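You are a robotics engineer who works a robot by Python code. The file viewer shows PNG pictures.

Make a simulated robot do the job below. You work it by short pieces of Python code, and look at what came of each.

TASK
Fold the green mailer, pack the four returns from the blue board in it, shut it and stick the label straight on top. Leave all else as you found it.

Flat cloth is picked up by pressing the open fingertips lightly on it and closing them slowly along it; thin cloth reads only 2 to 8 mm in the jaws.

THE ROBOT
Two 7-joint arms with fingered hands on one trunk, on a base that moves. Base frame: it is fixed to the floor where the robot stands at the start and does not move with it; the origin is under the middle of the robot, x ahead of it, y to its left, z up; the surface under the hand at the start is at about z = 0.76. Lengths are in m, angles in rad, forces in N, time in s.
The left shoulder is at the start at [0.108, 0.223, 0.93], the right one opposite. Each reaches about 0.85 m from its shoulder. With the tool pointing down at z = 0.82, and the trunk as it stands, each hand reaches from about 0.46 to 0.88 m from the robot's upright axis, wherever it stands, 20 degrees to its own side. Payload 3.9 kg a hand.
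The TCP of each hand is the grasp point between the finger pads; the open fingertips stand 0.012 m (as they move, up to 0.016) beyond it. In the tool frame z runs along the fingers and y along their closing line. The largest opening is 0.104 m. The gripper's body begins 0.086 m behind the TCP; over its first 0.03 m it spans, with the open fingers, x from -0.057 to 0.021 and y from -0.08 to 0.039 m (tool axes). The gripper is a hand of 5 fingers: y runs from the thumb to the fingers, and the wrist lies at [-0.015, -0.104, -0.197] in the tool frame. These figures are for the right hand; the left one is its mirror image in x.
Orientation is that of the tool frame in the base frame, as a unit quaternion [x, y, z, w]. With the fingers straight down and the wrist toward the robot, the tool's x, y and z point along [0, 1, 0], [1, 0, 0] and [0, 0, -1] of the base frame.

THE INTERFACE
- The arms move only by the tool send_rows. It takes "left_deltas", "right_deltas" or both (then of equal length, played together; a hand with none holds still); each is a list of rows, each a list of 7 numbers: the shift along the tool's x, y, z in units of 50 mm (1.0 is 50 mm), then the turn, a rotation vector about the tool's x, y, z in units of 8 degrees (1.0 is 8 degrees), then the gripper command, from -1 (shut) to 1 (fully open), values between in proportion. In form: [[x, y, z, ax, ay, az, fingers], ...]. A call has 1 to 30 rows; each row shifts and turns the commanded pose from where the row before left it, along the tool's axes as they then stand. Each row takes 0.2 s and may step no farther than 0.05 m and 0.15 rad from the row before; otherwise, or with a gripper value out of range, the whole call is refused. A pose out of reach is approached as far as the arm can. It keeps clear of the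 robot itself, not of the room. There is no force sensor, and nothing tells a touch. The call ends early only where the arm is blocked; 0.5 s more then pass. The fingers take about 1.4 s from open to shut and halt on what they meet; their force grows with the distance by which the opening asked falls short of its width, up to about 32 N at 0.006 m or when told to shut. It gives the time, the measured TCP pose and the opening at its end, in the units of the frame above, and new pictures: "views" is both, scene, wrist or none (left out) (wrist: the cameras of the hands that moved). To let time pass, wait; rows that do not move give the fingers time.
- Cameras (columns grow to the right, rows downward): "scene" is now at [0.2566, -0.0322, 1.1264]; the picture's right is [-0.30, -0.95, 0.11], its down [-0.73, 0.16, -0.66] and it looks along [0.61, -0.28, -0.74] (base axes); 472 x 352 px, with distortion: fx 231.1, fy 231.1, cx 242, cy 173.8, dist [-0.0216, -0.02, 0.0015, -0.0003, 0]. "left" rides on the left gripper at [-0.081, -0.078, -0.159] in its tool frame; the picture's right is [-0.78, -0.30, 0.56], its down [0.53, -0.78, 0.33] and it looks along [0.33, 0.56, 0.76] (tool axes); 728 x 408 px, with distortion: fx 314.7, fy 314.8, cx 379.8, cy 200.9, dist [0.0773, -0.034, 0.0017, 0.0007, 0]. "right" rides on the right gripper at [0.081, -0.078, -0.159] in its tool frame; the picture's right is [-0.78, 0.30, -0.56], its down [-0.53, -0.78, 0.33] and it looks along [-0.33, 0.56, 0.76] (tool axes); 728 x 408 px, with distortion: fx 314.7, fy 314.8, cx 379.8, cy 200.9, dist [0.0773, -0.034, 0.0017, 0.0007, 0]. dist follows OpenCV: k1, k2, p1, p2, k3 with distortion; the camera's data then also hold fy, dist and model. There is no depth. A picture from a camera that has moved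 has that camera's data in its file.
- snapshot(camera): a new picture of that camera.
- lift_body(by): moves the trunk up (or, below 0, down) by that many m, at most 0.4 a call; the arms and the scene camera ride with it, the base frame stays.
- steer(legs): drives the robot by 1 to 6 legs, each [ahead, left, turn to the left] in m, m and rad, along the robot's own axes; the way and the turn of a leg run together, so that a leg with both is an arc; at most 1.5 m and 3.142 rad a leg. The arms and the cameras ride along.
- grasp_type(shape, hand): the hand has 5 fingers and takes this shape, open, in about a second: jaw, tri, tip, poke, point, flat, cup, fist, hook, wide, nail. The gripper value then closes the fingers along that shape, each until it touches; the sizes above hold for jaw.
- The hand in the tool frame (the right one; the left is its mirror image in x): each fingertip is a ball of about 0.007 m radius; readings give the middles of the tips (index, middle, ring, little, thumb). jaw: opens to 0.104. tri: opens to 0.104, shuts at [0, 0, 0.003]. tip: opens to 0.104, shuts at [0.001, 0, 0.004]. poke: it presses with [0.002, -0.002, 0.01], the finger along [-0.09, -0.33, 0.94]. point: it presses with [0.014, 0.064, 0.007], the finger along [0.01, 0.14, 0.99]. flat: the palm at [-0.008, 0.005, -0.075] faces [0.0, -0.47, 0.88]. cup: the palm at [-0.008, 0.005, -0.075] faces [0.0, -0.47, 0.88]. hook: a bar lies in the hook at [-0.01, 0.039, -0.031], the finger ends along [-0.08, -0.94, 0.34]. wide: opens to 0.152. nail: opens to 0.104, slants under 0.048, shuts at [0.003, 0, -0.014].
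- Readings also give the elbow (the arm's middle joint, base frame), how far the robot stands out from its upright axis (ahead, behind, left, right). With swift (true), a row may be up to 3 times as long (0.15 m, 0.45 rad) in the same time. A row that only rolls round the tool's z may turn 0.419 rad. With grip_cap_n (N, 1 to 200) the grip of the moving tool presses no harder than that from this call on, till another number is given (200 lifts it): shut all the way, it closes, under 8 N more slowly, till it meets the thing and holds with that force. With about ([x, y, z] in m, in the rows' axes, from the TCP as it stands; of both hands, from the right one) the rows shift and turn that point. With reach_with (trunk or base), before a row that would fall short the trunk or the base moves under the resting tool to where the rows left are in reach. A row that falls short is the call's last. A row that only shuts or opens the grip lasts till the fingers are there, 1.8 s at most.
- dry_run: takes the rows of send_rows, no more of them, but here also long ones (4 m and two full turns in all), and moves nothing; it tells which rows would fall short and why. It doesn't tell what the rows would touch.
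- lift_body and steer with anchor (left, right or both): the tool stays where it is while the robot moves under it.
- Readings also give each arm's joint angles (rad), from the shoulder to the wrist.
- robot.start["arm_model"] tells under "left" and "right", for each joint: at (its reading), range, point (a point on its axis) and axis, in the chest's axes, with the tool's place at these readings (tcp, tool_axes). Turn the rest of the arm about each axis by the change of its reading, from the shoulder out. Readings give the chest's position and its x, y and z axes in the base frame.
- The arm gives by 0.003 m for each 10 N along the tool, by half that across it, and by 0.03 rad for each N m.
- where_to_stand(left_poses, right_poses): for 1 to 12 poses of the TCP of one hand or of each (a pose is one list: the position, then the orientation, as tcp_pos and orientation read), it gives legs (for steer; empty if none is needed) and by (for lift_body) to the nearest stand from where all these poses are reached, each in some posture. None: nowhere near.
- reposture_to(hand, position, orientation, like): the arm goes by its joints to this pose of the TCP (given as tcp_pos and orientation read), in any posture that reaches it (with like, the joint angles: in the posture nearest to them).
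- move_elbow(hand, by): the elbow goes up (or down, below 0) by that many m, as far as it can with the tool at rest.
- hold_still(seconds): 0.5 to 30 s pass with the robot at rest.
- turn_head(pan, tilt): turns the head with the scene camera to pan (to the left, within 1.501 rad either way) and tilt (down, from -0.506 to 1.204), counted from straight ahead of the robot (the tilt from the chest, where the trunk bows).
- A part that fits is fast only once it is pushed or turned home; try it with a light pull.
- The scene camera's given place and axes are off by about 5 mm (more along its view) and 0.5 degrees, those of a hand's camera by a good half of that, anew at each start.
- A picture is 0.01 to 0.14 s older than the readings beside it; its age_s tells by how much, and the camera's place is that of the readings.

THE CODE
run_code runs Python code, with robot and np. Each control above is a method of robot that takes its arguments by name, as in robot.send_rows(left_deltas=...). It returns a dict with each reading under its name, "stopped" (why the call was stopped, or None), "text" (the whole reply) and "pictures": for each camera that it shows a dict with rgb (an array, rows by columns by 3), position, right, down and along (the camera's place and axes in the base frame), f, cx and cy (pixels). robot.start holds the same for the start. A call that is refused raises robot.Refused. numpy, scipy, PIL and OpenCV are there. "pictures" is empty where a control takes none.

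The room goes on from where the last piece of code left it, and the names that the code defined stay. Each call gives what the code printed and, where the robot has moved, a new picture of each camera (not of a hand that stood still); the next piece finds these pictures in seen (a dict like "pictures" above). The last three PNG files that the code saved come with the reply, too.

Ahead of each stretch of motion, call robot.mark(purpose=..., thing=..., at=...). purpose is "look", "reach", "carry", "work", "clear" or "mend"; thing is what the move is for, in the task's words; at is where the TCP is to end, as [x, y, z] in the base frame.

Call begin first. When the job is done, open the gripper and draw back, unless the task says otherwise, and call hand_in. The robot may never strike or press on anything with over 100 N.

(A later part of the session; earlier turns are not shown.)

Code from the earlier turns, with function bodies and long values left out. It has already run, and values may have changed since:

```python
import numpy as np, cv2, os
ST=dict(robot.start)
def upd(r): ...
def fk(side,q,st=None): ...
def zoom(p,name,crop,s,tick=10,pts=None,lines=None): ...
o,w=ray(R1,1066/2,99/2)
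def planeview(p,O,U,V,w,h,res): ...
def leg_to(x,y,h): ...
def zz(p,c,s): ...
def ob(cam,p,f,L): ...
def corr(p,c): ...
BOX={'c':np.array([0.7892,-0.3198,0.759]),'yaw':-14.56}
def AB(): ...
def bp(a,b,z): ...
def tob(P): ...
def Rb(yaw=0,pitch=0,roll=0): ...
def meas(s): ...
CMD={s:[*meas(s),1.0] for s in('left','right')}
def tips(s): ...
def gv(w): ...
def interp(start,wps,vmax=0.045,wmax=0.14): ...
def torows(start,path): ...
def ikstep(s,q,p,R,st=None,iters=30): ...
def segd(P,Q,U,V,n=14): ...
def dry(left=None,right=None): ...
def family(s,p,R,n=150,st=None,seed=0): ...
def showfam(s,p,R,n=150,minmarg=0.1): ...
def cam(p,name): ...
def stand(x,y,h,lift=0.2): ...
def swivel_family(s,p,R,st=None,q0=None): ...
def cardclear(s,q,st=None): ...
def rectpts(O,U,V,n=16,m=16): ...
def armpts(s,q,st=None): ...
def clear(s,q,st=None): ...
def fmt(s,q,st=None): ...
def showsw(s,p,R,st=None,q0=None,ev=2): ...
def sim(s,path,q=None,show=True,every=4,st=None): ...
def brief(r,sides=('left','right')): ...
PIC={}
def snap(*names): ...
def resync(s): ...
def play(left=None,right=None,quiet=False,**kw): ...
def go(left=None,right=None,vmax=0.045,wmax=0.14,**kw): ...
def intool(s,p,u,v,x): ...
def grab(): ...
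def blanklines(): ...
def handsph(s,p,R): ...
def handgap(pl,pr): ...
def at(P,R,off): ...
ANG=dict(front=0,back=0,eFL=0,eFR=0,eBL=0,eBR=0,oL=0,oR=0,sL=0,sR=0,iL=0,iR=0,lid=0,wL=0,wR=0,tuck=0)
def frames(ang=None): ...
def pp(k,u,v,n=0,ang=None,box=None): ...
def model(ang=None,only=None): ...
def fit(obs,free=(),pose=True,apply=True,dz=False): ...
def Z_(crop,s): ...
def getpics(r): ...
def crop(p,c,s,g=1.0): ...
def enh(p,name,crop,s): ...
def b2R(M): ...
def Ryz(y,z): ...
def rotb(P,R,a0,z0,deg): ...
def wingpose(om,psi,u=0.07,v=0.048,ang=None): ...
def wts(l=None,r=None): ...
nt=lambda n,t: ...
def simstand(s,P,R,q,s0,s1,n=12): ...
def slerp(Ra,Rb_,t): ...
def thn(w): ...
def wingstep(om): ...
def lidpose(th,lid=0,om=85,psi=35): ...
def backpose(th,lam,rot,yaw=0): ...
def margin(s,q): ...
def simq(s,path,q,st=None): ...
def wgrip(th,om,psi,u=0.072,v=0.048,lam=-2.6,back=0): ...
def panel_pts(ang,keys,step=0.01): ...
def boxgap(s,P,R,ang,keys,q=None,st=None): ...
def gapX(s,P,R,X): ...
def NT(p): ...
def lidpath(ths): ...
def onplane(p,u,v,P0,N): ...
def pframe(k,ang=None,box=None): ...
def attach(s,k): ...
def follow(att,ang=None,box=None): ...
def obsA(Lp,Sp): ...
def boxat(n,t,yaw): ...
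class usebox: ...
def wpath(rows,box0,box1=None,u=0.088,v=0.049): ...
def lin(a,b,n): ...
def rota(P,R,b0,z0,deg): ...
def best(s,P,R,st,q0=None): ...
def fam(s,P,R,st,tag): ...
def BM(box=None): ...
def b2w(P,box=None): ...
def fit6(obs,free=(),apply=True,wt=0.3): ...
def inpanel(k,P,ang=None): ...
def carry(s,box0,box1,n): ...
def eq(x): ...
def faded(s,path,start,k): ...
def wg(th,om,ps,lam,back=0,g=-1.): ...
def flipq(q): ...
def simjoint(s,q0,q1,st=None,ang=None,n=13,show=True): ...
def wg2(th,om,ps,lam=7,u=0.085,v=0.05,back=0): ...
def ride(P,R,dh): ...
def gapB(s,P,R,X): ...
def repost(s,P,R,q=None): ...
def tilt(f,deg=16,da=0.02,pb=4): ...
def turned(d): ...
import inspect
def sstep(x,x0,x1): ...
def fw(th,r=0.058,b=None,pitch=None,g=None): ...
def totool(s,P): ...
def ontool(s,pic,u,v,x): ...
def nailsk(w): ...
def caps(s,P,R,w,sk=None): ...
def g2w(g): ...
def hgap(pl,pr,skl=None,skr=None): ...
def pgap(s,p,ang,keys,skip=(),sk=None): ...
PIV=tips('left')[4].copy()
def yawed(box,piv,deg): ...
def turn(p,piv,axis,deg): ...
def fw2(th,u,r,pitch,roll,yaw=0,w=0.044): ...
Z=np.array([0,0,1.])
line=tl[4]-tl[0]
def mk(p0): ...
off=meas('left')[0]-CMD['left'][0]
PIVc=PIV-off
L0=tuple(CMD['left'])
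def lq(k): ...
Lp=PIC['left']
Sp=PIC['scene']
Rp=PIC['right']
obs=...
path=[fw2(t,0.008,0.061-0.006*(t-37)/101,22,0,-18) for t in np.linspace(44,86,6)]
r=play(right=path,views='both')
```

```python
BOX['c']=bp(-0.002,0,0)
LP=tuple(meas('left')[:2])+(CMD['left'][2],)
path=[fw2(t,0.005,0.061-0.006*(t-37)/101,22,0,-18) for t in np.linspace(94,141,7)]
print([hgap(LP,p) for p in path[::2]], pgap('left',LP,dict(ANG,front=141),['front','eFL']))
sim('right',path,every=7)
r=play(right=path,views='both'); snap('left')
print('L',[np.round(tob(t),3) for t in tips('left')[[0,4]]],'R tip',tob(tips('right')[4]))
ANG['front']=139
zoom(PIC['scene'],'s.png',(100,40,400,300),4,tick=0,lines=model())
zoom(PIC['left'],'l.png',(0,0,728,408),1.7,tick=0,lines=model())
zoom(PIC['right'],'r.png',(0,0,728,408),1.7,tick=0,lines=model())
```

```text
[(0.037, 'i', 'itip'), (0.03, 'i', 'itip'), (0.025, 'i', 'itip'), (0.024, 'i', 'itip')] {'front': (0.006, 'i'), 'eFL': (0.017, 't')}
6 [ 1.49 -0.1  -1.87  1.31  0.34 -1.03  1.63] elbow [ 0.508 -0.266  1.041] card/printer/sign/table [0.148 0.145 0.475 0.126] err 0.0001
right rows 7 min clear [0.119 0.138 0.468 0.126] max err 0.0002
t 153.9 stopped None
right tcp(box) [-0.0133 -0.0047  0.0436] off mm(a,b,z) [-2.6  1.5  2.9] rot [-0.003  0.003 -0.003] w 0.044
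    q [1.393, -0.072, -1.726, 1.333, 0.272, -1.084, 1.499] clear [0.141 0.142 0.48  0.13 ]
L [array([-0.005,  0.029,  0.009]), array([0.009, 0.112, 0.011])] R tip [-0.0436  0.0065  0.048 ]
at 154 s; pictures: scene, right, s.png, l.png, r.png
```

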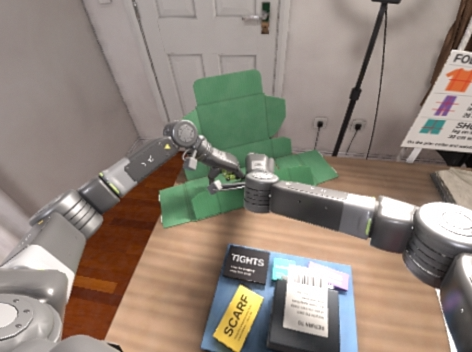

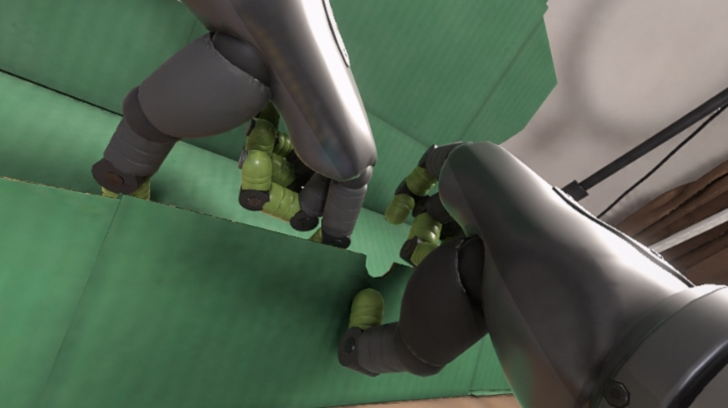

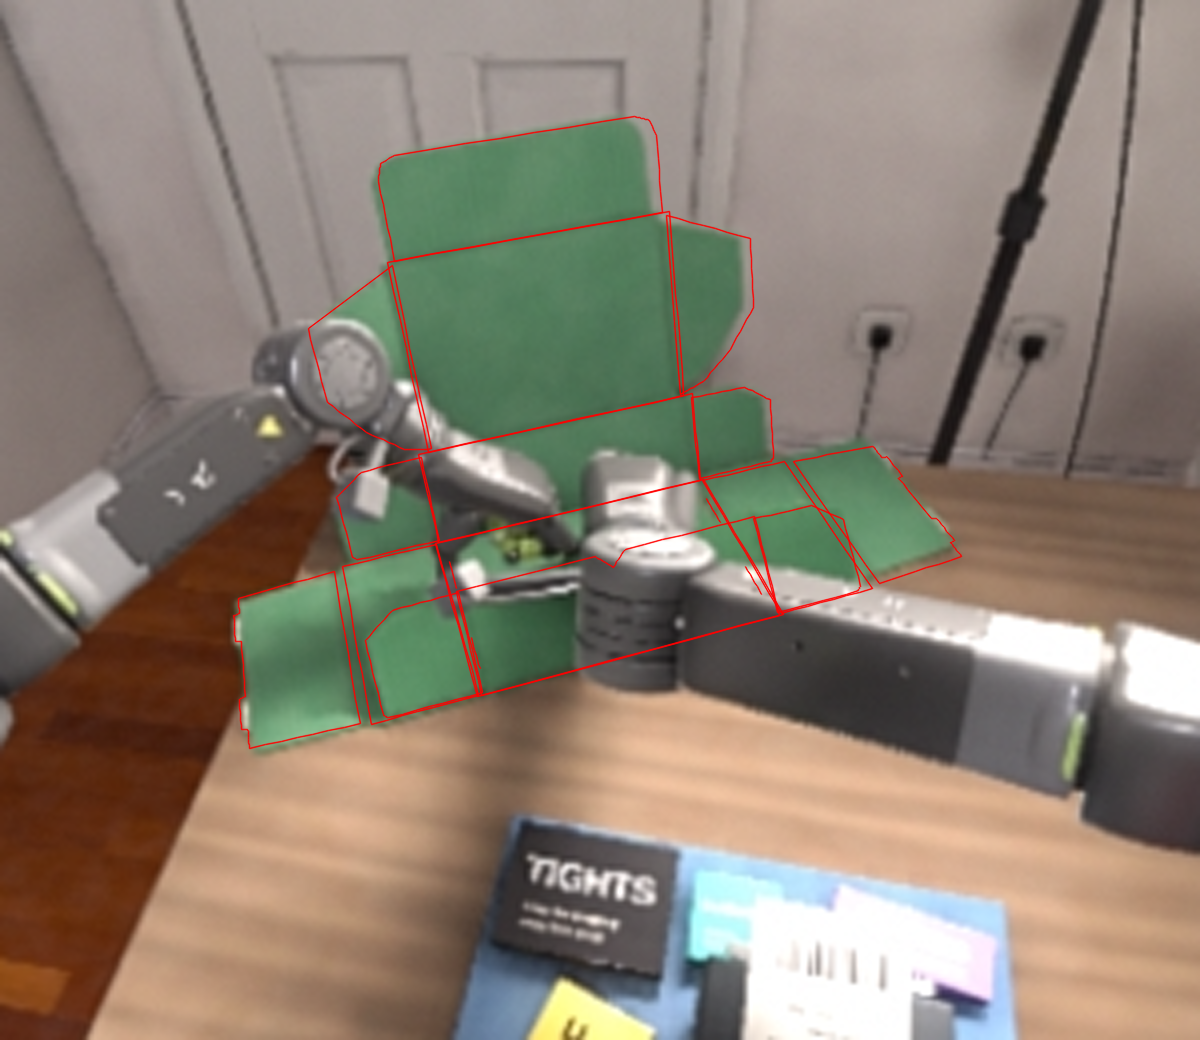

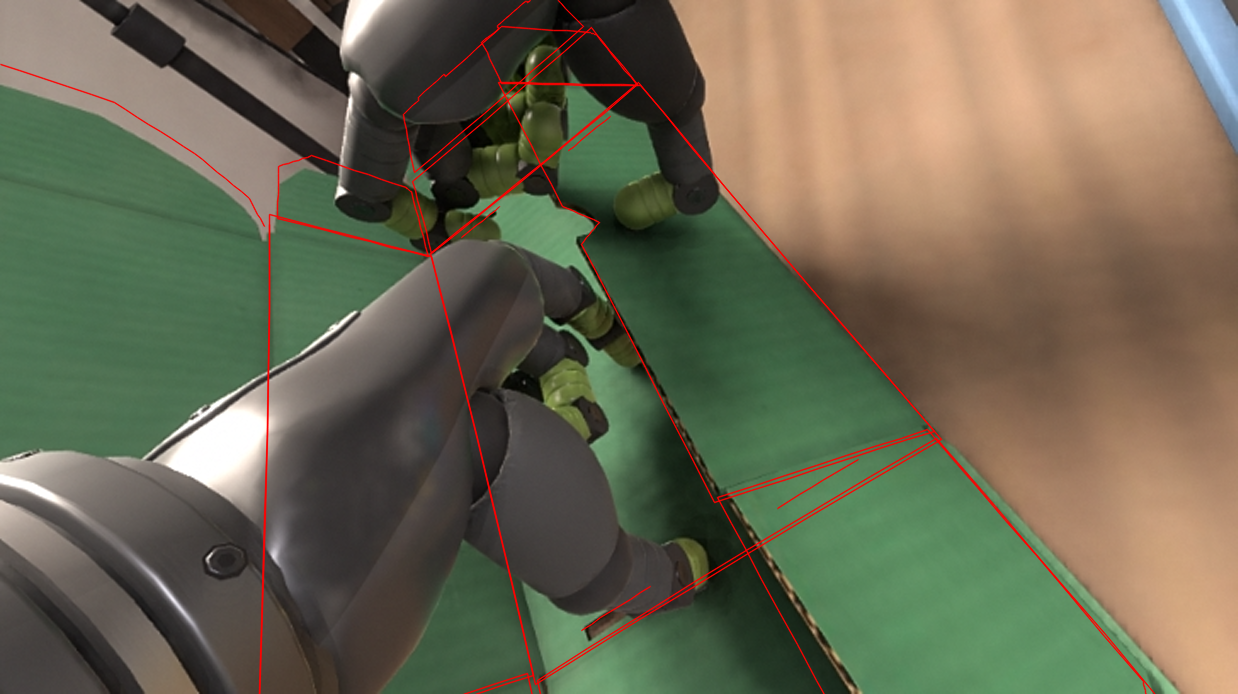

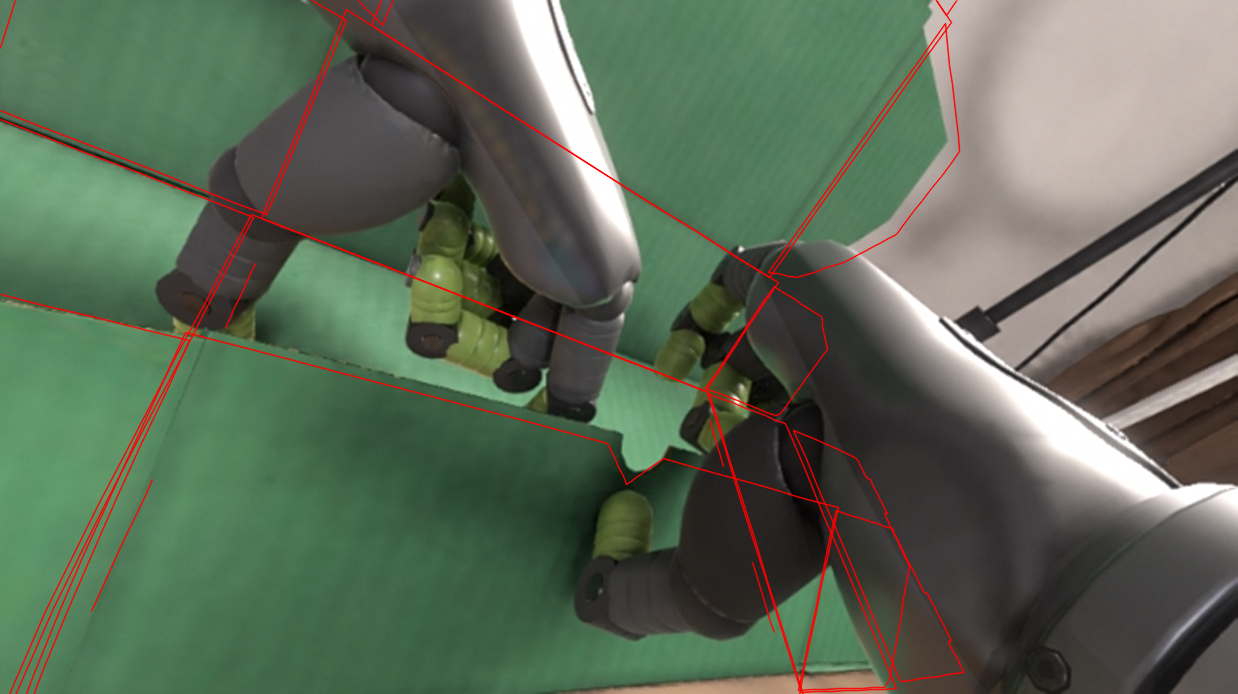

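```python
BOX['yaw']+=0.7
def tp(s,P,R,w,which):
    C=nailsk(w); o=np.array(C[11][3] if which=='t' else C[2][3])*(np.array([-1,1,1]) if s=='left' else 1)
    return (P-R@o,R,gv(w))
RPIN=(bp(0.0,-0.062,0.008),Rb(-18,-2,0),gv(0.07))
pathR=[fw2(t,0.005,rr,22,0,-18) for t,rr in ((130,0.056),(115,0.057),(100,0.059),(86,0.063),(76,0.074))]
pathR+=[tp('right',bp(-0.108,-0.008,0.098),Rb(-18,17,0),0.05,'t'),tp('right',bp(-0.09,-0.026,0.108),Rb(-18,11,0),0.06,'t'),tp('right',bp(-0.06,-0.042,0.10),Rb(-18,5,0),0.07,'t'),
        (bp(-0.004,-0.06,0.075),Rb(-18,0,0),gv(0.07)),(bp(0,-0.062,0.045),Rb(-18,-2,0),gv(0.07)),(bp(0,-0.062,0.022),Rb(-18,-2,0),gv(0.07)),(bp(0,-0.062,0.013),Rb(-18,-2,0),gv(0.07)),RPIN]
A=dict(ANG,front=80)
for p in pathR[4:]: print(np.round(tob(p[0]),3),hgap(LP,p),pgap('right',p,A,['front','back','lid']))
sim('right',pathR,every=3)
```

```text
[-0.074 -0.006  0.069] (0.053, 'i', 'i') {'front': (0.005, 'ttip'), 'back': (0.141, 'i'), 'lid': (0.144, 'i')}
[-0.075 -0.02   0.096] (0.07, 'p', 'itip') {'front': (0.017, 'ttip'), 'back': (0.148, 'i'), 'lid': (0.148, 'i')}
[-0.056 -0.037  0.117] (0.079, 'p', 'itip') {'front': (0.021, 'ttip'), 'back': (0.128, 'itip'), 'lid': (0.128, 'itip')}
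[-0.02  -0.055  0.106] (0.082, 'i', 'ttip') {'front': (0.03, 'ttip'), 'back': (0.085, 'itip'), 'lid': (0.085, 'itip')}
[-0.004 -0.06   0.075] (0.068, 'i', 'ttip') {'front': (0.035, 't'), 'back': (0.057, 'itip'), 'lid': (0.061, 'i')}
[ 0.    -0.062  0.045] (0.064, 'i', 'ttip') {'front': (0.034, 't'), 'back': (0.042, 'itip'), 'lid': (0.051, 'i')}
[ 0.    -0.062  0.022] (0.053, 'p', 'c') {'front': (0.029, 't'), 'back': (0.033, 'itip'), 'lid': (0.053, 'i')}
[ 0.    -0.062  0.013] (0.046, 'p', 'c') {'front': (0.028, 't'), 'back': (0.03, 'itip'), 'lid': (0.056, 'i')}
[ 0.    -0.062  0.008] (0.043, 'p', 'c') {'front': (0.027, 't'), 'back': (0.029, 'itip'), 'lid': (0.057, 'i')}
2 [ 1.41  0.02 -1.72  1.52  0.27 -1.16  1.52] elbow [ 0.486 -0.297  1.019] card/printer/sign/table [0.11  0.14  0.474 0.144] err 0.0000
5 [ 1.5   0.11 -1.66  1.66  0.45 -1.23  1.44] elbow [ 0.477 -0.324  1.048] card/printer/sign/table [0.085 0.177 0.467 0.187] err 0.0000
8 [ 1.54 -0.11 -1.6   1.    0.97 -1.04  0.91] elbow [ 0.512 -0.263  1.061] card/printer/sign/table [0.156 0.221 0.431 0.181] err 0.0001
11 [ 1.44 -0.17 -1.63  0.82  0.96 -0.95  0.85] elbow [ 0.515 -0.239  1.03 ] card/printer/sign/table [0.174 0.182 0.428 0.12 ] err 0.0001
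12 [ 1.43 -0.18 -1.63  0.81  0.96 -0.94  0.85] elbow [ 0.515 -0.238  1.027] card/printer/sign/table [0.175 0.178 0.428 0.115] err 0.0000
right rows 13 min clear [0.085 0.137 0.428 0.115] max err 0.0002
at 154 s; pictures: none, as the robot has not moved
```

```python
A=dict(ANG,front=80,back=70)
def earF(e,yaw=-65,pitch=20,w=0.1,u=0.055,v=0.048,ang=None,side='L'):
    a=dict(ang or A); a['eF'+side]=e
    return tp('left' if side=='L' else 'right',pp('eF'+side,u,v,-0.010,a),Rb(yaw,pitch,0),w,'t'),a
def earB(e,yaw=-65,pitch=15,w=0.1,u=0.05,v=0.05,ang=None,side='L'):
    a=dict(ang or A); a['eB'+side]=e
    return tp('left' if side=='L' else 'right',pp('eB'+side,u,v,-0.009,a),Rb(yaw,pitch,0),w,'i'),a
pins={y:(bp(0.0,-0.066,0.013),Rb(y,-2,0),gv(0.07)) for y in (-18,10,30)}
for e in (0,45,90,120,150):
    p,a=earF(e); print('F',e,np.round(tob(pp('eFL',0.055,0.048,-0.01,a)),3),pgap('left',p,a,['front','eFL','back','wL'],skip=('ttip',)),[hgap(p,q) for q in pins.values()])
for e in (0,45,90,120,150):
    p,a=earB(e); a['eFL']=85; print('B',e,np.round(tob(pp('eBL',0.05,0.05,-0.009,a)),3),pgap('left',p,a,['eFL','eBL','back','wL','lid','oL','iL'],skip=('itip',)),[hgap(p,q)[0] for q in pins.values()])
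for y,q in pins.items():
    print(y,pgap('right',q,A,['front','back','lid','wR','eFR']))
    sim('right',interp(tuple(CMD['right']),[q]),every=100)
```

```text
F 0 [-0.098  0.163  0.054] {'front': (0.029, 'm'), 'eFL': (0.003, 't'), 'back': (0.141, 'l'), 'wL': (0.132, 'l')} [(0.031, 'i', 'c'), (0.059, 'i', 'c'), (0.093, 'i', 'c')]
F 45 [-0.061  0.156  0.061] {'front': (0.047, 't'), 'eFL': (0.01, 't'), 'back': (0.11, 'l'), 'wL': (0.1, 'l')} [(0.024, 'i', 'c'), (0.068, 'i', 'c'), (0.09, 'itip', 'p')]
F 90 [-0.041  0.125  0.064] {'front': (0.04, 't'), 'eFL': (0.011, 't'), 'back': (0.095, 'itip'), 'wL': (0.089, 'l')} [(0.011, 'i', 'c'), (0.061, 'i', 'c'), (0.055, 'itip', 'p')]
F 120 [-0.042  0.1    0.064] {'front': (0.034, 't'), 'eFL': (0.009, 't'), 'back': (0.096, 'itip'), 'wL': (0.097, 'l')} [(-0.008, 'p', 'c'), (0.038, 'itip', 'p'), (0.031, 'itip', 'p')]
F 150 [-0.056  0.078  0.062] {'front': (0.02, 't'), 'eFL': (0.003, 't'), 'back': (0.106, 'l'), 'wL': (0.117, 'l')} [(-0.032, 'p', 'c'), (0.018, 'p', 'c'), (0.017, 'itip', 'p')]
B 0 [0.104 0.165 0.046] {'eFL': (0.118, 'i'), 'eBL': (-0.007, 'i'), 'back': (0.041, 'i'), 'wL': (0.02, 'i'), 'lid': (0.05, 'i'), 'oL': (0.058, 'i'), 'iL': (0.006, 'ttip')} [0.185, 0.212, 0.198]
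B 45 [0.068 0.157 0.059] {'eFL': (0.085, 'i'), 'eBL': (-0.004, 'i'), 'back': (0.046, 'i'), 'wL': (0.034, 'i'), 'lid': (0.053, 'i'), 'oL': (0.059, 'ttip'), 'iL': (0.019, 'ttip')} [0.154, 0.197, 0.183]
B 90 [0.049 0.124 0.066] {'eFL': (0.059, 'i'), 'eBL': (0.001, 'i'), 'back': (0.048, 'i'), 'wL': (0.036, 'l'), 'lid': (0.051, 'i'), 'oL': (0.037, 'ttip'), 'iL': (0.026, 'ttip')} [0.116, 0.161, 0.149]
B 120 [0.051 0.098 0.065] {'eFL': (0.055, 'm'), 'eBL': (0.004, 'i'), 'back': (0.045, 'i'), 'wL': (0.026, 'l'), 'lid': (0.047, 'i'), 'oL': (0.026, 'ttip'), 'iL': (0.026, 'ttip')} [0.098, 0.136, 0.123]
B 150 [0.065 0.076 0.06 ] {'eFL': (0.053, 'ttip'), 'eBL': (0.006, 'i'), 'back': (0.027, 'r'), 'wL': (0.011, 'l'), 'lid': (0.029, 'r'), 'oL': (0.021, 'ttip'), 'iL': (0.031, 'ttip')} [0.09, 0.117, 0.103]
-18 {'front': (0.028, 't'), 'back': (0.03, 'itip'), 'lid': (0.053, 'i'), 'wR': (0.06, 'i'), 'eFR': (0.061, 'p')}
2 [ 1.45 -0.17 -1.66  0.82  0.99 -0.93  0.85] elbow [ 0.515 -0.241  1.033] card/printer/sign/table [0.173 0.184 0.424 0.12 ] err 0.0000
right rows 3 min clear [0.142 0.161 0.424 0.12 ] max err 0.0002
10 {'front': (0.026, 't'), 'back': (0.029, 'itip'), 'lid': (0.053, 'i'), 'wR': (0.062, 'r'), 'eFR': (0.044, 't')}
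4 [ 1.48 -0.14 -1.71  0.72  1.49 -0.74  0.06] elbow [ 0.513 -0.251  1.041] card/printer/sign/table [0.164 0.195 0.397 0.12 ] err 0.0000
right rows 5 min clear [0.128 0.157 0.397 0.12 ] max err 0.0001
30 {'front': (0.032, 't'), 'back': (0.034, 'itip'), 'lid': (0.052, 'l'), 'wR': (0.053, 'l'), 'eFR': (0.039, 't')}
6 [ 1.45 -0.25 -1.61  0.41  1.86 -0.87 -0.7 ] elbow [ 0.523 -0.217  1.035] card/printer/sign/table [0.196 0.189 0.367 0.12 ] err 0.0002
right rows 7 min clear [0.122 0.153 0.367 0.12 ] max err 0.0002
at 154 s; pictures: none, as the robot has not moved
```

```python
RPIN=(bp(0.0,-0.072,0.008),Rb(10,-2,0),gv(0.07))
pathR=[fw2(t,0.005,rr,22,0,-18) for t,rr in ((130,0.056),(115,0.057),(100,0.059),(86,0.063),(77,0.074))]
pathR+=[tp('right',bp(-0.106,0.008,0.098),Rb(-16,18,0),0.05,'t'),tp('right',bp(-0.085,0.0,0.108),Rb(-12,13,0),0.06,'t'),tp('right',bp(-0.06,-0.024,0.104),Rb(-6,8,0),0.07,'t'),
        (bp(-0.004,-0.055,0.085),Rb(0,3,0),gv(0.07)),(bp(0,-0.068,0.055),Rb(6,0,0),gv(0.07)),(bp(0,-0.072,0.028),Rb(10,-2,0),gv(0.07)),(bp(0,-0.072,0.015),Rb(10,-2,0),gv(0.07)),RPIN]
print([hgap(LP,p)[0] for p in pathR],[pgap('right',p,A,['front'])['front'][0] for p in pathR[4:]])
sim('right',pathR,every=30)
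robot.mark(purpose="reach", thing="floor of the green mailer", at=[float(x) for x in RPIN[0]])
r=play(right=pathR,views='both'); snap('left')
ANG['front']=80
zoom(PIC['scene'],'s.png',(100,40,400,300),4,tick=0,lines=model())
zoom(PIC['left'],'l.png',(0,0,728,408),1.7,tick=0,lines=model())
zoom(PIC['right'],'r.png',(0,0,728,408),1.7,tick=0,lines=model())
```

```text
[0.025, 0.028, 0.035, 0.043, 0.053, 0.055, 0.046, 0.057, 0.076, 0.081, 0.077, 0.076, 0.074] [0.004, 0.016, 0.024, 0.032, 0.035, 0.032, 0.029, 0.027, 0.026]
12 [ 1.43 -0.14 -1.59  0.7   1.39 -0.78  0.02] elbow [ 0.51  -0.25   1.027] card/printer/sign/table [0.163 0.184 0.392 0.115] err 0.0001
right rows 13 min clear [0.091 0.138 0.391 0.115] max err 0.0001
t 156.9 stopped None
right tcp(box) [-0.0007 -0.071   0.0136] off mm(a,b,z) [-0.7  1.   5.6] rot [ 0.003 -0.006  0.   ] w 0.0702
    q [1.388, -0.122, -1.471, 0.745, 1.262, -0.834, 0.038] clear [0.157 0.18  0.394 0.122]
at 157 s; pictures: scene, right, s.png, l.png, r.png
```

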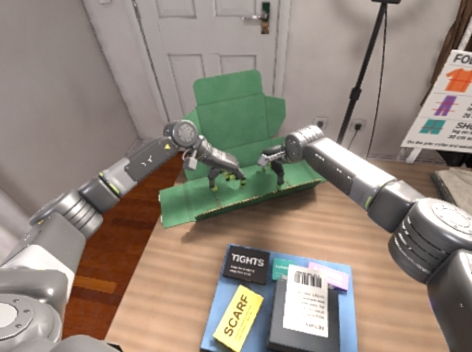

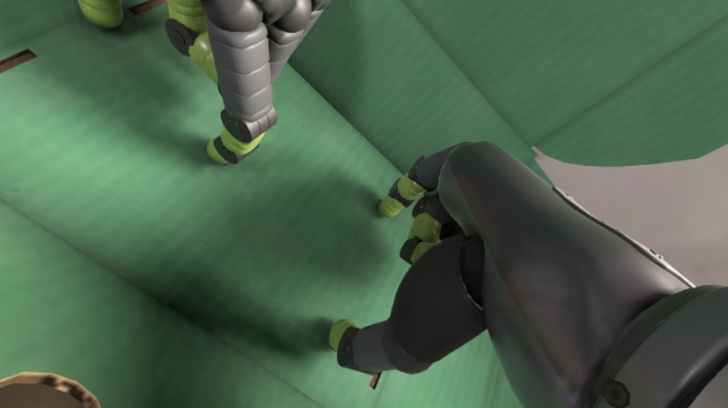

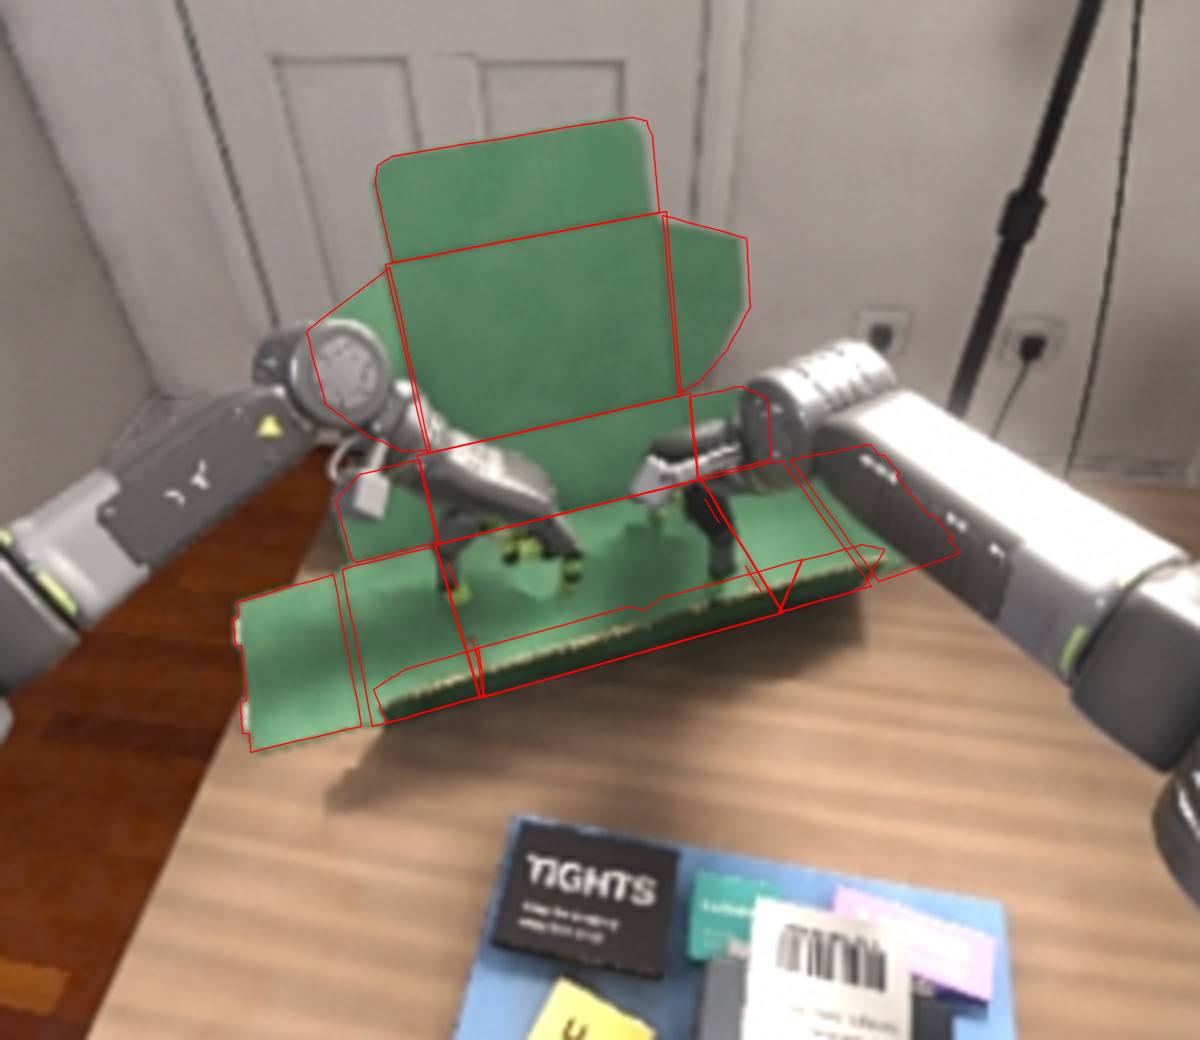

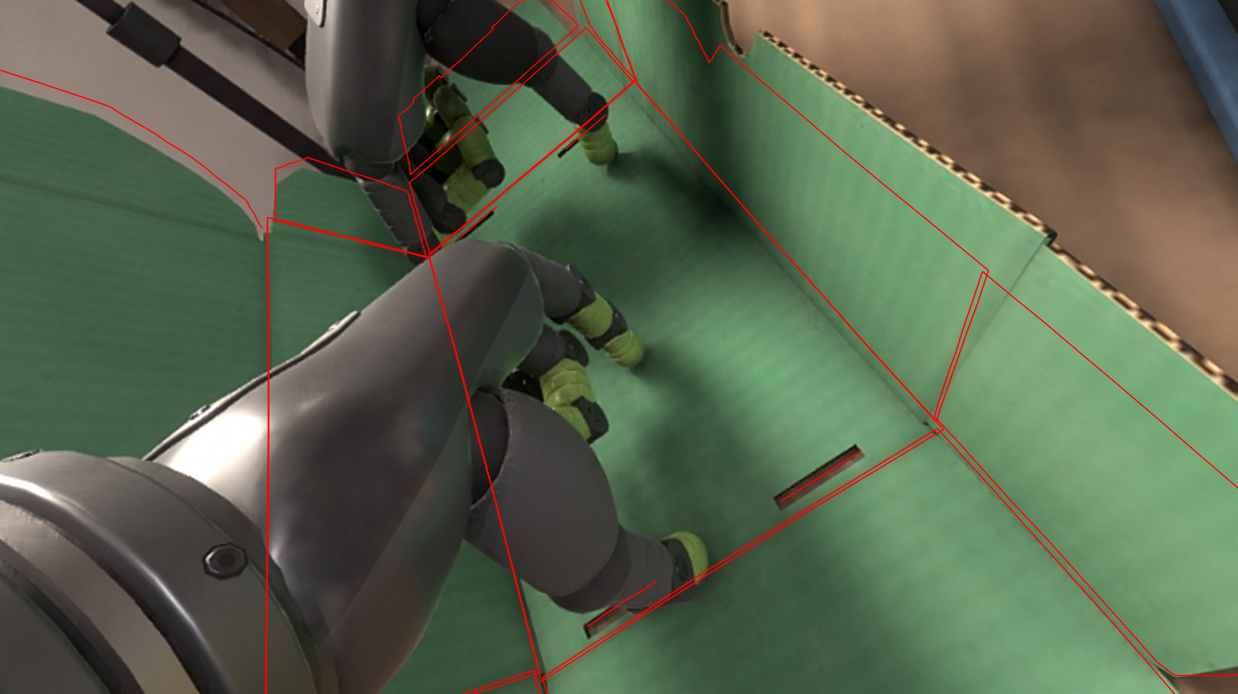

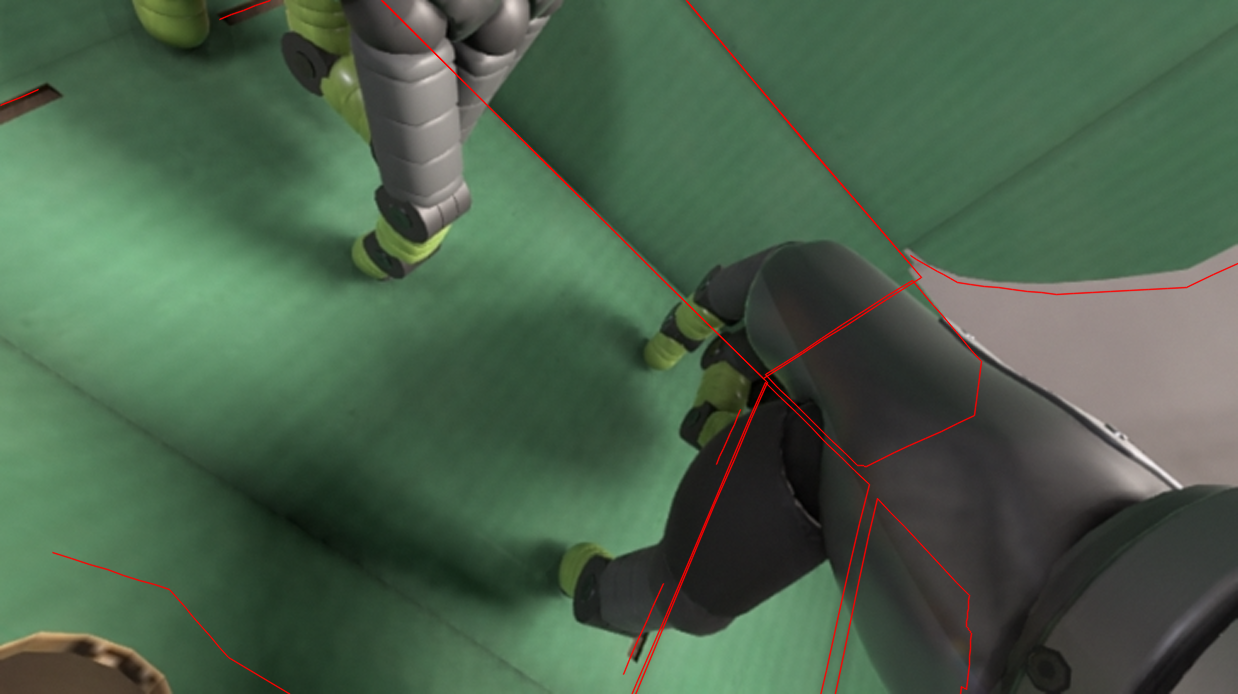

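```python
Lp=PIC['left'];Sp=PIC['scene'];Rp=PIC['right']
ANG['front']=67
obs=[(Lp,'front',0.116,0,926/1.7,424/1.7),(Lp,'front',0.116,0.0768,1050/1.7,238/1.7),(Lp,'front',0,0.066,742/1.7,55/1.7),
 (Lp,'floor',0.1115,-0.055,860/1.7,452/1.7),(Lp,'floor',0.1115,-0.026,779/1.7,503/1.7),(Lp,'lid',-0.1083,0,264/1.7,235/1.7),(Rp,'lid',-0.1083,0,907/1.7,252/1.7),
 (Sp,'iR',0.0703,0.0766,100+866/4,40+443/4),(Sp,'iL',-0.0703,0.0766,100+252/4,40+753/4),(Sp,'iL',0.0703,0.0766,100+240/4,40+604/4),(Sp,'lid',-0.1083,0.1485,100+657/4,40+212/4),(Sp,'lid',0.1083,0.1485,100+388/4,40+262/4)]
print(tob(pp('floor',0.1115,-0.055)))
fit(obs,free=('front','back','lid'))
RP=tuple(meas('right')[:2])+(CMD['right'][2],)
def earP(k,e,yaw,pitch,w,u,v,which,extra=0.0,give=1.0,roll=0):
    wall='front' if k[1]=='F' else 'back'; s='left' if k[2]=='L' else 'right'
    a=dict(ANG); a[k]=e; a[wall]=ANG[wall]+give*(0.15/v)*u*np.cos(np.radians(e))/0.0064
    return tp(s,pp(k,u,v,-(0.010 if which=='t' else 0.009)-extra,a),Rb(yaw,pitch,roll),w,which),a
for e,yaw in ((0,-85),(30,-80),(60,-70),(90,-55),(120,-42),(152,-35)):
    p,a=earP('eBL',e,yaw,6,0.07,0.04,0.056,'i'); print('B',e,round(a['back']),np.round(tob(p[0]),3),pgap('left',p,a,['eFL','front','eBL','back','wL','lid','oL'],skip=('itip',)),hgap(p,RP))
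for e,yaw in ((0,-62),(30,-65),(60,-70),(90,-78),(120,-85),(152,-90)):
    p,a=earP('eFL',e,yaw,32,0.07,0.04,0.056,'t'); a['eBL']=72; print('F',e,round(a['front']),np.round(tob(p[0]),3),pgap('left',p,a,['front','eFL','eBL','wL'],skip=('ttip',)),hgap(p,RP))
```

```text
[-0.055   0.1115  0.002 ]
box [ 0.884  -0.0677  0.761 ] yaw 6.61 moved [ 2.1  0.8 -0. ] {'front': np.float64(69.1), 'back': np.float64(65.9), 'lid': np.float64(4.9)} res [ 3.4 -0.1  0.9  0.6 -2.6 -3.4 -3.2  0.8 -0.8 -0.4 -1.6 -0.  -0.4  0.9 -0.4 -0.8 -0.9 -0.8 -1.5 -0.9  0.9 -0.9 -1.9  0. ]
B 0 83 [0.089 0.213 0.039] {'eFL': (0.171, 'i'), 'front': (0.179, 'i'), 'eBL': (-0.005, 'i'), 'back': (0.043, 'i'), 'wL': (0.013, 'p'), 'lid': (0.051, 'i'), 'oL': (0.05, 'i')} (0.219, 'i', 'i')
B 30 80 [0.058 0.209 0.043] {'eFL': (0.14, 'ttip'), 'front': (0.155, 'i'), 'eBL': (-0.005, 'i'), 'back': (0.046, 'i'), 'wL': (0.011, 'p'), 'lid': (0.054, 'i'), 'oL': (0.052, 'i')} (0.209, 'i', 'p')
B 60 74 [0.033 0.19  0.051] {'eFL': (0.105, 'ttip'), 'front': (0.137, 'i'), 'eBL': (-0.005, 'i'), 'back': (0.05, 'i'), 'wL': (0.015, 'l'), 'lid': (0.057, 'i'), 'oL': (0.046, 'ttip')} (0.183, 'p', 'c')
B 90 66 [0.02  0.158 0.06 ] {'eFL': (0.079, 'ttip'), 'front': (0.107, 'ttip'), 'eBL': (-0.002, 'i'), 'back': (0.054, 'i'), 'wL': (0.04, 'l'), 'lid': (0.059, 'i'), 'oL': (0.042, 'ttip')} (0.151, 'p', 'c')
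B 120 57 [0.024 0.123 0.063] {'eFL': (0.077, 'ttip'), 'front': (0.084, 'ttip'), 'eBL': (0.003, 'i'), 'back': (0.052, 'i'), 'wL': (0.053, 'l'), 'lid': (0.057, 'i'), 'oL': (0.045, 'ttip')} (0.092, 'c', 'c')
B 152 51 [0.042 0.094 0.053] {'eFL': (0.088, 't'), 'front': (0.088, 't'), 'eBL': (0.008, 'i'), 'back': (0.035, 'i'), 'wL': (0.048, 'l'), 'lid': (0.041, 'i'), 'oL': (0.036, 'ttip')} (0.047, 'c', 'c')
F 0 86 [-0.075  0.14   0.065] {'front': (0.019, 'itip'), 'eFL': (0.006, 't'), 'eBL': (0.084, 'l'), 'wL': (0.143, 'l')} (0.107, 'i', 'c')
F 30 84 [-0.049  0.137  0.068] {'front': (0.046, 'itip'), 'eFL': (0.012, 't'), 'eBL': (0.061, 'l'), 'wL': (0.115, 'l')} (0.109, 'i', 'c')
F 60 77 [-0.033  0.119  0.074] {'front': (0.055, 't'), 'eFL': (0.014, 't'), 'eBL': (0.048, 'l'), 'wL': (0.098, 'l')} (0.097, 'i', 'c')
F 90 69 [-0.033  0.091  0.083] {'front': (0.053, 't'), 'eFL': (0.016, 't'), 'eBL': (0.05, 'l'), 'wL': (0.104, 'l')} (0.07, 'i', 'c')
F 120 61 [-0.048  0.061  0.087] {'front': (0.049, 't'), 'eFL': (0.017, 't'), 'eBL': (0.073, 'l'), 'wL': (0.123, 'p')} (0.037, 'i', 'c')
F 152 54 [-0.073  0.036  0.079] {'front': (0.033, 't'), 'eFL': (0.015, 't'), 'eBL': (0.092, 'p'), 'wL': (0.139, 'w')} (0.014, 'i', 'c')
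at 157 s; pictures: none, as the robot has not moved
```

```python
for yaw,pit in ((-78,36),(-72,38),(-80,42)):
    p,a=earP('eFL',152,yaw,pit,0.07,0.04,0.056,'t'); print(yaw,pit,pgap('left',p,a,['front','eFL'],skip=('ttip',)),hgap(p,RP))
def Li(a,b,z,yaw,pit,w=0.07,roll=0): return tp('left',bp(a,b,z),Rb(yaw,pit,roll),w,'i')
def Lt(a,b,z,yaw,pit,w=0.07,roll=0): return tp('left',bp(a,b,z),Rb(yaw,pit,roll),w,'t')
print(np.round(tob(tips('left')[0]),3), np.round(CMD['left'][1].T@Rb(-96,0,-8),2))
app=[Li(-0.003,0.035,0.026,-96,1,roll=-7),Li(0.0,0.07,0.042,-95,3,roll=-6),Li(0.008,0.112,0.046,-93,4,roll=-4),Li(0.022,0.152,0.046,-92,5,roll=-2),Li(0.044,0.188,0.045,-90,6),Li(0.078,0.21,0.043,-89,6),Li(0.108,0.21,0.041,-88,6),Li(0.122,0.195,0.04,-87,6),Li(0.122,0.172,0.04,-86,6)]
for p in app: print(np.round(tob(p[0]),3),pgap('left',p,ANG,['eBL','wL','back','oL','iL','eFL']))
push=[earP('eBL',e,np.interp(e,[0,30,60,90,120,152],[-85,-80,-70,-55,-42,-35]),6,0.07,0.04,0.056,'i',extra=np.interp(e,[0,60,110],[0.003,0.003,0]),give=g)[0] for e,g in ((0,0.5),(8,1),(28,1),(48,1),(68,1),(88,1),(106,1),(123,1),(139,1),(154,1))]
sim('left',app+push,every=3)
```

```text
-78 36 {'front': (0.03, 't'), 'eFL': (0.012, 't')} (0.019, 'i', 'c')
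-72 38 {'front': (0.028, 't'), 'eFL': (0.011, 't')} (0.023, 'i', 'c')
-80 42 {'front': (0.029, 't'), 'eFL': (0.012, 't')} (0.02, 'i', 'c')
[-0.009  0.029  0.009] [[ 1.    0.03 -0.  ]
 [-0.03  1.    0.02]
 [ 0.   -0.02  1.  ]]
[0.002 0.077 0.028] {'eBL': (0.061, 'l'), 'wL': (0.037, 'w'), 'back': (0.046, 'l'), 'oL': (0.014, 'ttip'), 'iL': (0.078, 'ttip'), 'eFL': (0.079, 'ttip')}
[0.004 0.112 0.043] {'eBL': (0.053, 'l'), 'wL': (0.049, 'p'), 'back': (0.051, 'l'), 'oL': (0.027, 'ttip'), 'iL': (0.052, 'ttip'), 'eFL': (0.084, 'ttip')}
[0.01  0.154 0.046] {'eBL': (0.048, 'l'), 'wL': (0.041, 'p'), 'back': (0.05, 'l'), 'oL': (0.03, 'ttip'), 'iL': (0.031, 'ttip'), 'eFL': (0.088, 'itip')}
[0.024 0.194 0.045] {'eBL': (0.039, 'l'), 'wL': (0.032, 'l'), 'back': (0.066, 'l'), 'oL': (0.035, 'itip'), 'iL': (0.028, 'ttip'), 'eFL': (0.101, 'itip')}
[0.044 0.23  0.044] {'eBL': (0.037, 'r'), 'wL': (0.04, 'l'), 'back': (0.078, 'itip'), 'oL': (0.034, 'itip'), 'iL': (0.026, 'ttip'), 'eFL': (0.121, 'itip')}
[0.077 0.252 0.042] {'eBL': (0.021, 'itip'), 'wL': (0.051, 'r'), 'back': (0.086, 'i'), 'oL': (0.035, 'itip'), 'iL': (0.027, 'ttip'), 'eFL': (0.155, 'itip')}
[0.107 0.252 0.04 ] {'eBL': (0.014, 'i'), 'wL': (0.047, 'i'), 'back': (0.082, 'i'), 'oL': (0.043, 'itip'), 'iL': (0.04, 'ttip'), 'eFL': (0.184, 'itip')}
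[0.12  0.237 0.039] {'eBL': (0.012, 'i'), 'wL': (0.033, 'i'), 'back': (0.068, 'i'), 'oL': (0.05, 'itip'), 'iL': (0.047, 'ttip'), 'eFL': (0.196, 'itip')}
[0.119 0.214 0.039] {'eBL': (0.004, 'i'), 'wL': (0.011, 'p'), 'back': (0.045, 'i'), 'oL': (0.05, 'itip'), 'iL': (0.045, 'ttip'), 'eFL': (0.196, 'c')}
2 [ 0.68  1.07 -0.56  1.61 -1.48  1.14  2.42] elbow [0.686 0.422 0.974] card/printer/sign/table [0.641 0.359 0.697 0.148] err 0.0001
5 [ 0.52  1.22 -0.43  1.43 -1.26  1.1   2.1 ] elbow [0.664 0.462 1.001] card/printer/sign/table [0.641 0.359 0.808 0.143] err 0.0000
8 [ 0.75  1.05 -0.51  1.23 -1.42  1.17  2.14] elbow [0.695 0.412 0.978] card/printer/sign/table [0.641 0.359 0.78  0.14 ] err 0.0000
11 [ 0.52  1.22 -0.47  1.59 -1.43  0.94  2.43] elbow [0.664 0.462 1.   ] card/printer/sign/table [0.641 0.359 0.766 0.144] err 0.0000
14 [ 1.62  1.4  -1.87  1.72 -1.17  0.44  2.7 ] elbow [0.68  0.47  1.093] card/printer/sign/table [0.641 0.359 0.75  0.151] err 0.0791
17 [ 1.51  1.26 -1.87  1.58 -1.03  0.2   2.7 ] elbow [0.707 0.438 1.078] card/printer/sign/table [0.641 0.359 0.726 0.116] err 0.1482
18 [ 1.51  1.21 -1.87  1.52 -1.03  0.2   2.7 ] elbow [0.716 0.425 1.076] card/printer/sign/table [0.641 0.359 0.719 0.114] err 0.1574
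left rows 19 min clear [0.641 0.335 0.613 0.114] max err 0.1574
at 157 s; pictures: none, as the robot has not moved
```

```python
qL=np.array(ST['left_joint angles']); print(qL, ST["left joints allow a turn about the tool's z of"])
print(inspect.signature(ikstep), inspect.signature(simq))
def tryq(s,p,q):
    out=simq(s,interp(tuple(CMD[s]),[p]),q); return out
o=tryq('left',app[-1],qL); print(type(o), o if not isinstance(o,tuple) else [np.round(x,3) for x in o])
for yaw in (-95,-85,-75,-65):
    for pit,roll in ((6,0),(6,15),(6,28),(-4,15),(16,15),(16,28)):
        p,a=earP('eBL',152,yaw,pit,0.07,0.045,0.056,'i',roll=roll)
        o=tryq('left',p,qL)
        print(yaw,pit,roll,[np.round(x,2).tolist() for x in o],pgap('left',p,a,['eBL','back','wL','oL'],skip=('itip',)),hgap(p,RP)[0])
```

```text
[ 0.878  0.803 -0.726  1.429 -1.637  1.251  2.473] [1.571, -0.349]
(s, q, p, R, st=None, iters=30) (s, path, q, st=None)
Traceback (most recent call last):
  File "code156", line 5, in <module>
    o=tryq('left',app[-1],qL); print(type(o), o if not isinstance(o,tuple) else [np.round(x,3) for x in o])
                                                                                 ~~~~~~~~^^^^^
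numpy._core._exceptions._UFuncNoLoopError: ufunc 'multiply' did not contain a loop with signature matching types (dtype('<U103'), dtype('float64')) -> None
at 157 s; pictures: none, as the robot has not moved
```

```python
print(o)
print(ikstep('left',qL,CMD['left'][0],CMD['left'][1]))
print(fk('left',qL))
```

```text
(array([ 0.7538,  1.0485, -0.5097,  1.2314, -1.416 ,  1.1686,  2.1417]), 'marg 0.60 err 0.000 jump 0.08 clear [0.64 0.36 0.64 0.12] q [ 0.75  1.05 -0.51  1.23 -1.42  1.17  2.14]')
(array([ 0.8767,  0.7871, -0.7335,  1.4003, -1.6326,  1.2556,  2.455 ]), np.float64(0.0001562145295487802))
(array([0.8727, 0.0049, 0.7745]), array([[ 0.9924, -0.0106, -0.1224],
       [-0.0091, -0.9999,  0.0129],
       [-0.1224, -0.0116, -0.9924]]), array([[0.4104, 0.1797, 1.1044],
       [0.4472, 0.2386, 1.1041],
       [0.5252, 0.2732, 1.0554],
       [0.7172, 0.3368, 0.9453],
       [0.7895, 0.2695, 0.9461],
       [0.9129, 0.1066, 0.9696],
       [0.9071, 0.0741, 0.9255]]), array([[-0.5291, -0.8486,  0.0029],
       [ 0.6051, -0.3748,  0.7025],
       [-0.7939, -0.3512,  0.4964],
       [-0.3564, -0.3927, -0.8479],
       [-0.6   ,  0.7918, -0.1146],
       [ 0.7383,  0.4927, -0.4605],
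       [ 0.1041,  0.5914,  0.7996]]))
at 157 s; pictures: none, as the robot has not moved
```

```python
for yaw in (-95,-85,-75,-65):
    for pit,roll in ((6,0),(6,15),(6,28),(-4,15),(16,15),(16,28)):
        p,a=earP('eBL',152,yaw,pit,0.07,0.045,0.056,'i',roll=roll)
        o=tryq('left',p,qL)
        print(yaw,pit,roll,o[1][:19],np.round(o[0],2).tolist(),pgap('left',p,a,['eBL','back','wL'],skip=('itip',)),hgap(p,RP)[0])
```

```text
-95 6 0 marg 0.62 err 0.000 [0.93, 0.87, -0.61, 1.26, -1.53, 1.24, 2.22] {'eBL': (0.01, 'i'), 'back': (0.031, 'r'), 'wL': (0.018, 'l')} 0.12
-95 6 15 marg 0.58 err 0.000 [0.8, 0.97, -0.61, 1.52, -1.7, 1.0, 2.29] {'eBL': (0.012, 'i'), 'back': (0.035, 'ttip'), 'wL': (0.033, 'l')} 0.117
-95 6 28 marg 0.56 err 0.000 [0.69, 1.04, -0.62, 1.7, -1.94, 0.79, 2.41] {'eBL': (0.014, 'i'), 'back': (0.035, 'ttip'), 'wL': (0.045, 'ttip')} 0.115
-95 -4 15 marg 0.56 err 0.000 [0.94, 0.93, -0.71, 1.52, -1.84, 1.16, 2.4] {'eBL': (0.011, 'i'), 'back': (0.04, 'i'), 'wL': (0.041, 'ttip')} 0.111
-95 16 15 marg 0.61 err 0.000 [0.65, 0.97, -0.49, 1.5, -1.52, 0.86, 2.13] {'eBL': (0.014, 'i'), 'back': (0.028, 'ttip'), 'wL': (0.025, 'l')} 0.121
-95 16 28 marg 0.57 err 0.000 [0.54, 1.04, -0.52, 1.68, -1.76, 0.6, 2.25] {'eBL': (0.015, 'i'), 'back': (0.028, 'ttip'), 'wL': (0.038, 'l')} 0.121
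-85 6 0 marg 0.52 err 0.000 [0.85, 0.93, -0.61, 1.41, -1.63, 1.11, 2.48] {'eBL': (0.009, 'i'), 'back': (0.033, 'r'), 'wL': (0.023, 'l')} 0.12
-85 6 15 marg 0.38 err 0.000 [0.76, 1.01, -0.63, 1.65, -1.89, 0.92, 2.62] {'eBL': (0.012, 'i'), 'back': (0.04, 'i'), 'wL': (0.039, 'l')} 0.115
-85 6 28 marg 0.21 err 0.000 [0.69, 1.04, -0.66, 1.8, -2.23, 0.82, 2.8] {'eBL': (0.013, 'i'), 'back': (0.042, 'ttip'), 'wL': (0.052, 'r')} 0.111
-85 -4 15 marg 0.32 err 0.000 [0.92, 0.95, -0.73, 1.61, -1.98, 1.14, 2.68] {'eBL': (0.01, 'i'), 'back': (0.039, 'i'), 'wL': (0.045, 'l')} 0.109
-85 16 15 marg 0.51 err 0.000 [0.6, 1.03, -0.53, 1.65, -1.76, 0.72, 2.5] {'eBL': (0.014, 'i'), 'back': (0.034, 'ttip'), 'wL': (0.032, 'l')} 0.121
-85 16 28 marg 0.22 err 0.000 [0.51, 1.05, -0.55, 1.8, -2.21, 0.58, 2.78] {'eBL': (0.015, 'i'), 'back': (0.034, 'ttip'), 'wL': (0.046, 'l')} 0.117
-75 6 0 marg 0.23 err 0.000 [0.8, 0.97, -0.62, 1.55, -1.77, 1.01, 2.77] {'eBL': (0.009, 'i'), 'back': (0.035, 'r'), 'wL': (0.027, 'l')} 0.12
-75 6 15 marg 0.04 err 0.000 [0.75, 1.01, -0.66, 1.75, -2.13, 0.93, 2.96] {'eBL': (0.011, 'i'), 'back': (0.04, 'i'), 'wL': (0.045, 'l')} 0.114
-75 6 28 marg 0.01 err 0.000 [0.56, 0.89, -0.46, 1.87, -2.5, 1.03, 2.97] {'eBL': (0.012, 'i'), 'back': (0.041, 'i'), 'wL': (0.057, 'r')} 0.109
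-75 -4 15 marg 0.05 err 0.000 [0.92, 0.95, -0.76, 1.69, -2.13, 1.16, 2.95] {'eBL': (0.009, 'i'), 'back': (0.039, 'i'), 'wL': (0.047, 'l')} 0.108
-75 16 15 marg 0.06 err 0.000 [0.57, 1.05, -0.56, 1.77, -2.12, 0.68, 2.94] {'eBL': (0.013, 'i'), 'back': (0.039, 'ttip'), 'wL': (0.041, 'l')} 0.119
-75 16 28 marg 0.04 err 0.000 [0.38, 0.86, -0.32, 1.89, -2.55, 0.81, 2.96] {'eBL': (0.014, 'i'), 'back': (0.039, 'ttip'), 'wL': (0.054, 'r')} 0.114
-65 6 0 marg 0.01 err 0.000 [0.63, 0.85, -0.36, 1.67, -2.07, 1.14, 2.99] {'eBL': (0.009, 'i'), 'back': (0.036, 'i'), 'wL': (0.031, 'l')} 0.12
-65 6 15 marg 0.01 err 0.000 [0.53, 0.69, -0.23, 1.82, -2.47, 1.25, 2.97] {'eBL': (0.011, 'i'), 'back': (0.039, 'i'), 'wL': (0.049, 'l')} 0.101
-65 6 28 marg 0.03 err 0.000 [0.47, 0.61, -0.24, 1.92, -2.78, 1.27, 2.94] {'eBL': (0.011, 'i'), 'back': (0.041, 'i'), 'wL': (0.06, 'r')} 0.089
-65 -4 15 marg 0.05 err 0.000 [0.67, 0.63, -0.28, 1.74, -2.5, 1.48, 2.92] {'eBL': (0.008, 'i'), 'back': (0.038, 'i'), 'wL': (0.05, 'l')} 0.083
-65 16 15 marg 0.01 err 0.000 [0.37, 0.7, -0.15, 1.87, -2.47, 1.01, 2.97] {'eBL': (0.013, 'i'), 'back': (0.04, 'i'), 'wL': (0.047, 'l')} 0.117
-65 16 28 marg 0.01 err 0.000 [0.32, 0.59, -0.15, 1.95, -2.82, 1.04, 2.96] {'eBL': (0.013, 'i'), 'back': (0.042, 'i'), 'wL': (0.058, 'r')} 0.108
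at 157 s; pictures: none, as the robot has not moved
```

```python
app=[Li(-0.007,0.033,0.026,-96,1,roll=-7),Li(-0.002,0.07,0.042,-95,3,roll=-6),Li(0.008,0.112,0.046,-94,4,roll=-4),Li(0.022,0.152,0.046,-93,5,roll=-2),Li(0.044,0.188,0.045,-92,6),Li(0.078,0.21,0.043,-91,6),Li(0.108,0.21,0.041,-90,6),Li(0.124,0.195,0.04,-89,6),Li(0.124,0.174,0.04,-88,6)]
push=[earP('eBL',e,-88,6,0.07,np.interp(e,[0,150],[0.04,0.045]),0.056,'i',extra=np.interp(e,[0,60,110],[0.003,0.003,0]),give=g,roll=np.interp(e,[30,150],[0,8]))[0] for e,g in ((0,0.5),(8,1),(28,1),(48,1),(68,1),(88,1),(106,1),(123,1),(139,1),(154,1))]
sim('left',app+push,every=5)
robot.mark(purpose="reach", thing="back left ear of the green mailer", at=[float(x) for x in app[-1][0]])
r=play(left=app,views='both'); snap('right')
zoom(PIC['scene'],'s.png',(100,40,400,300),4,tick=0,lines=model())
zoom(PIC['left'],'l.png',(0,0,728,408),1.7,tick=0,lines=model())
```

```text
4 [ 0.49  1.24 -0.44  1.56 -1.28  1.06  2.16] elbow [0.661 0.467 1.004] card/printer/sign/table [0.641 0.359 0.78  0.145] err 0.0000
9 [ 0.69  1.08 -0.5   1.31 -1.39  1.15  2.15] elbow [0.687 0.424 0.978] card/printer/sign/table [0.641 0.359 0.775 0.138] err 0.0000
14 [ 0.63  1.15 -0.52  1.67 -1.53  1.    2.45] elbow [0.677 0.443 0.99 ] card/printer/sign/table [0.641 0.359 0.719 0.165] err 0.0000
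18 [ 0.81  0.95 -0.6   1.5  -1.71  1.04  2.45] elbow [0.706 0.383 0.964] card/printer/sign/table [0.641 0.359 0.667 0.159] err 0.0000
left rows 19 min clear [0.641 0.331 0.61  0.131] max err 0.0001
t 159.8 stopped None
left tcp(box) [0.124  0.2156 0.0353] off mm(a,b,z) [ 1.4 -0.5 -3.3] rot [-0.001 -0.006  0.006] w 0.0704
    q [0.761, 1.033, -0.496, 1.192, -1.41, 1.199, 2.08] clear [0.641 0.359 0.784 0.139]
at 160 s; pictures: scene, left, s.png, l.png
```

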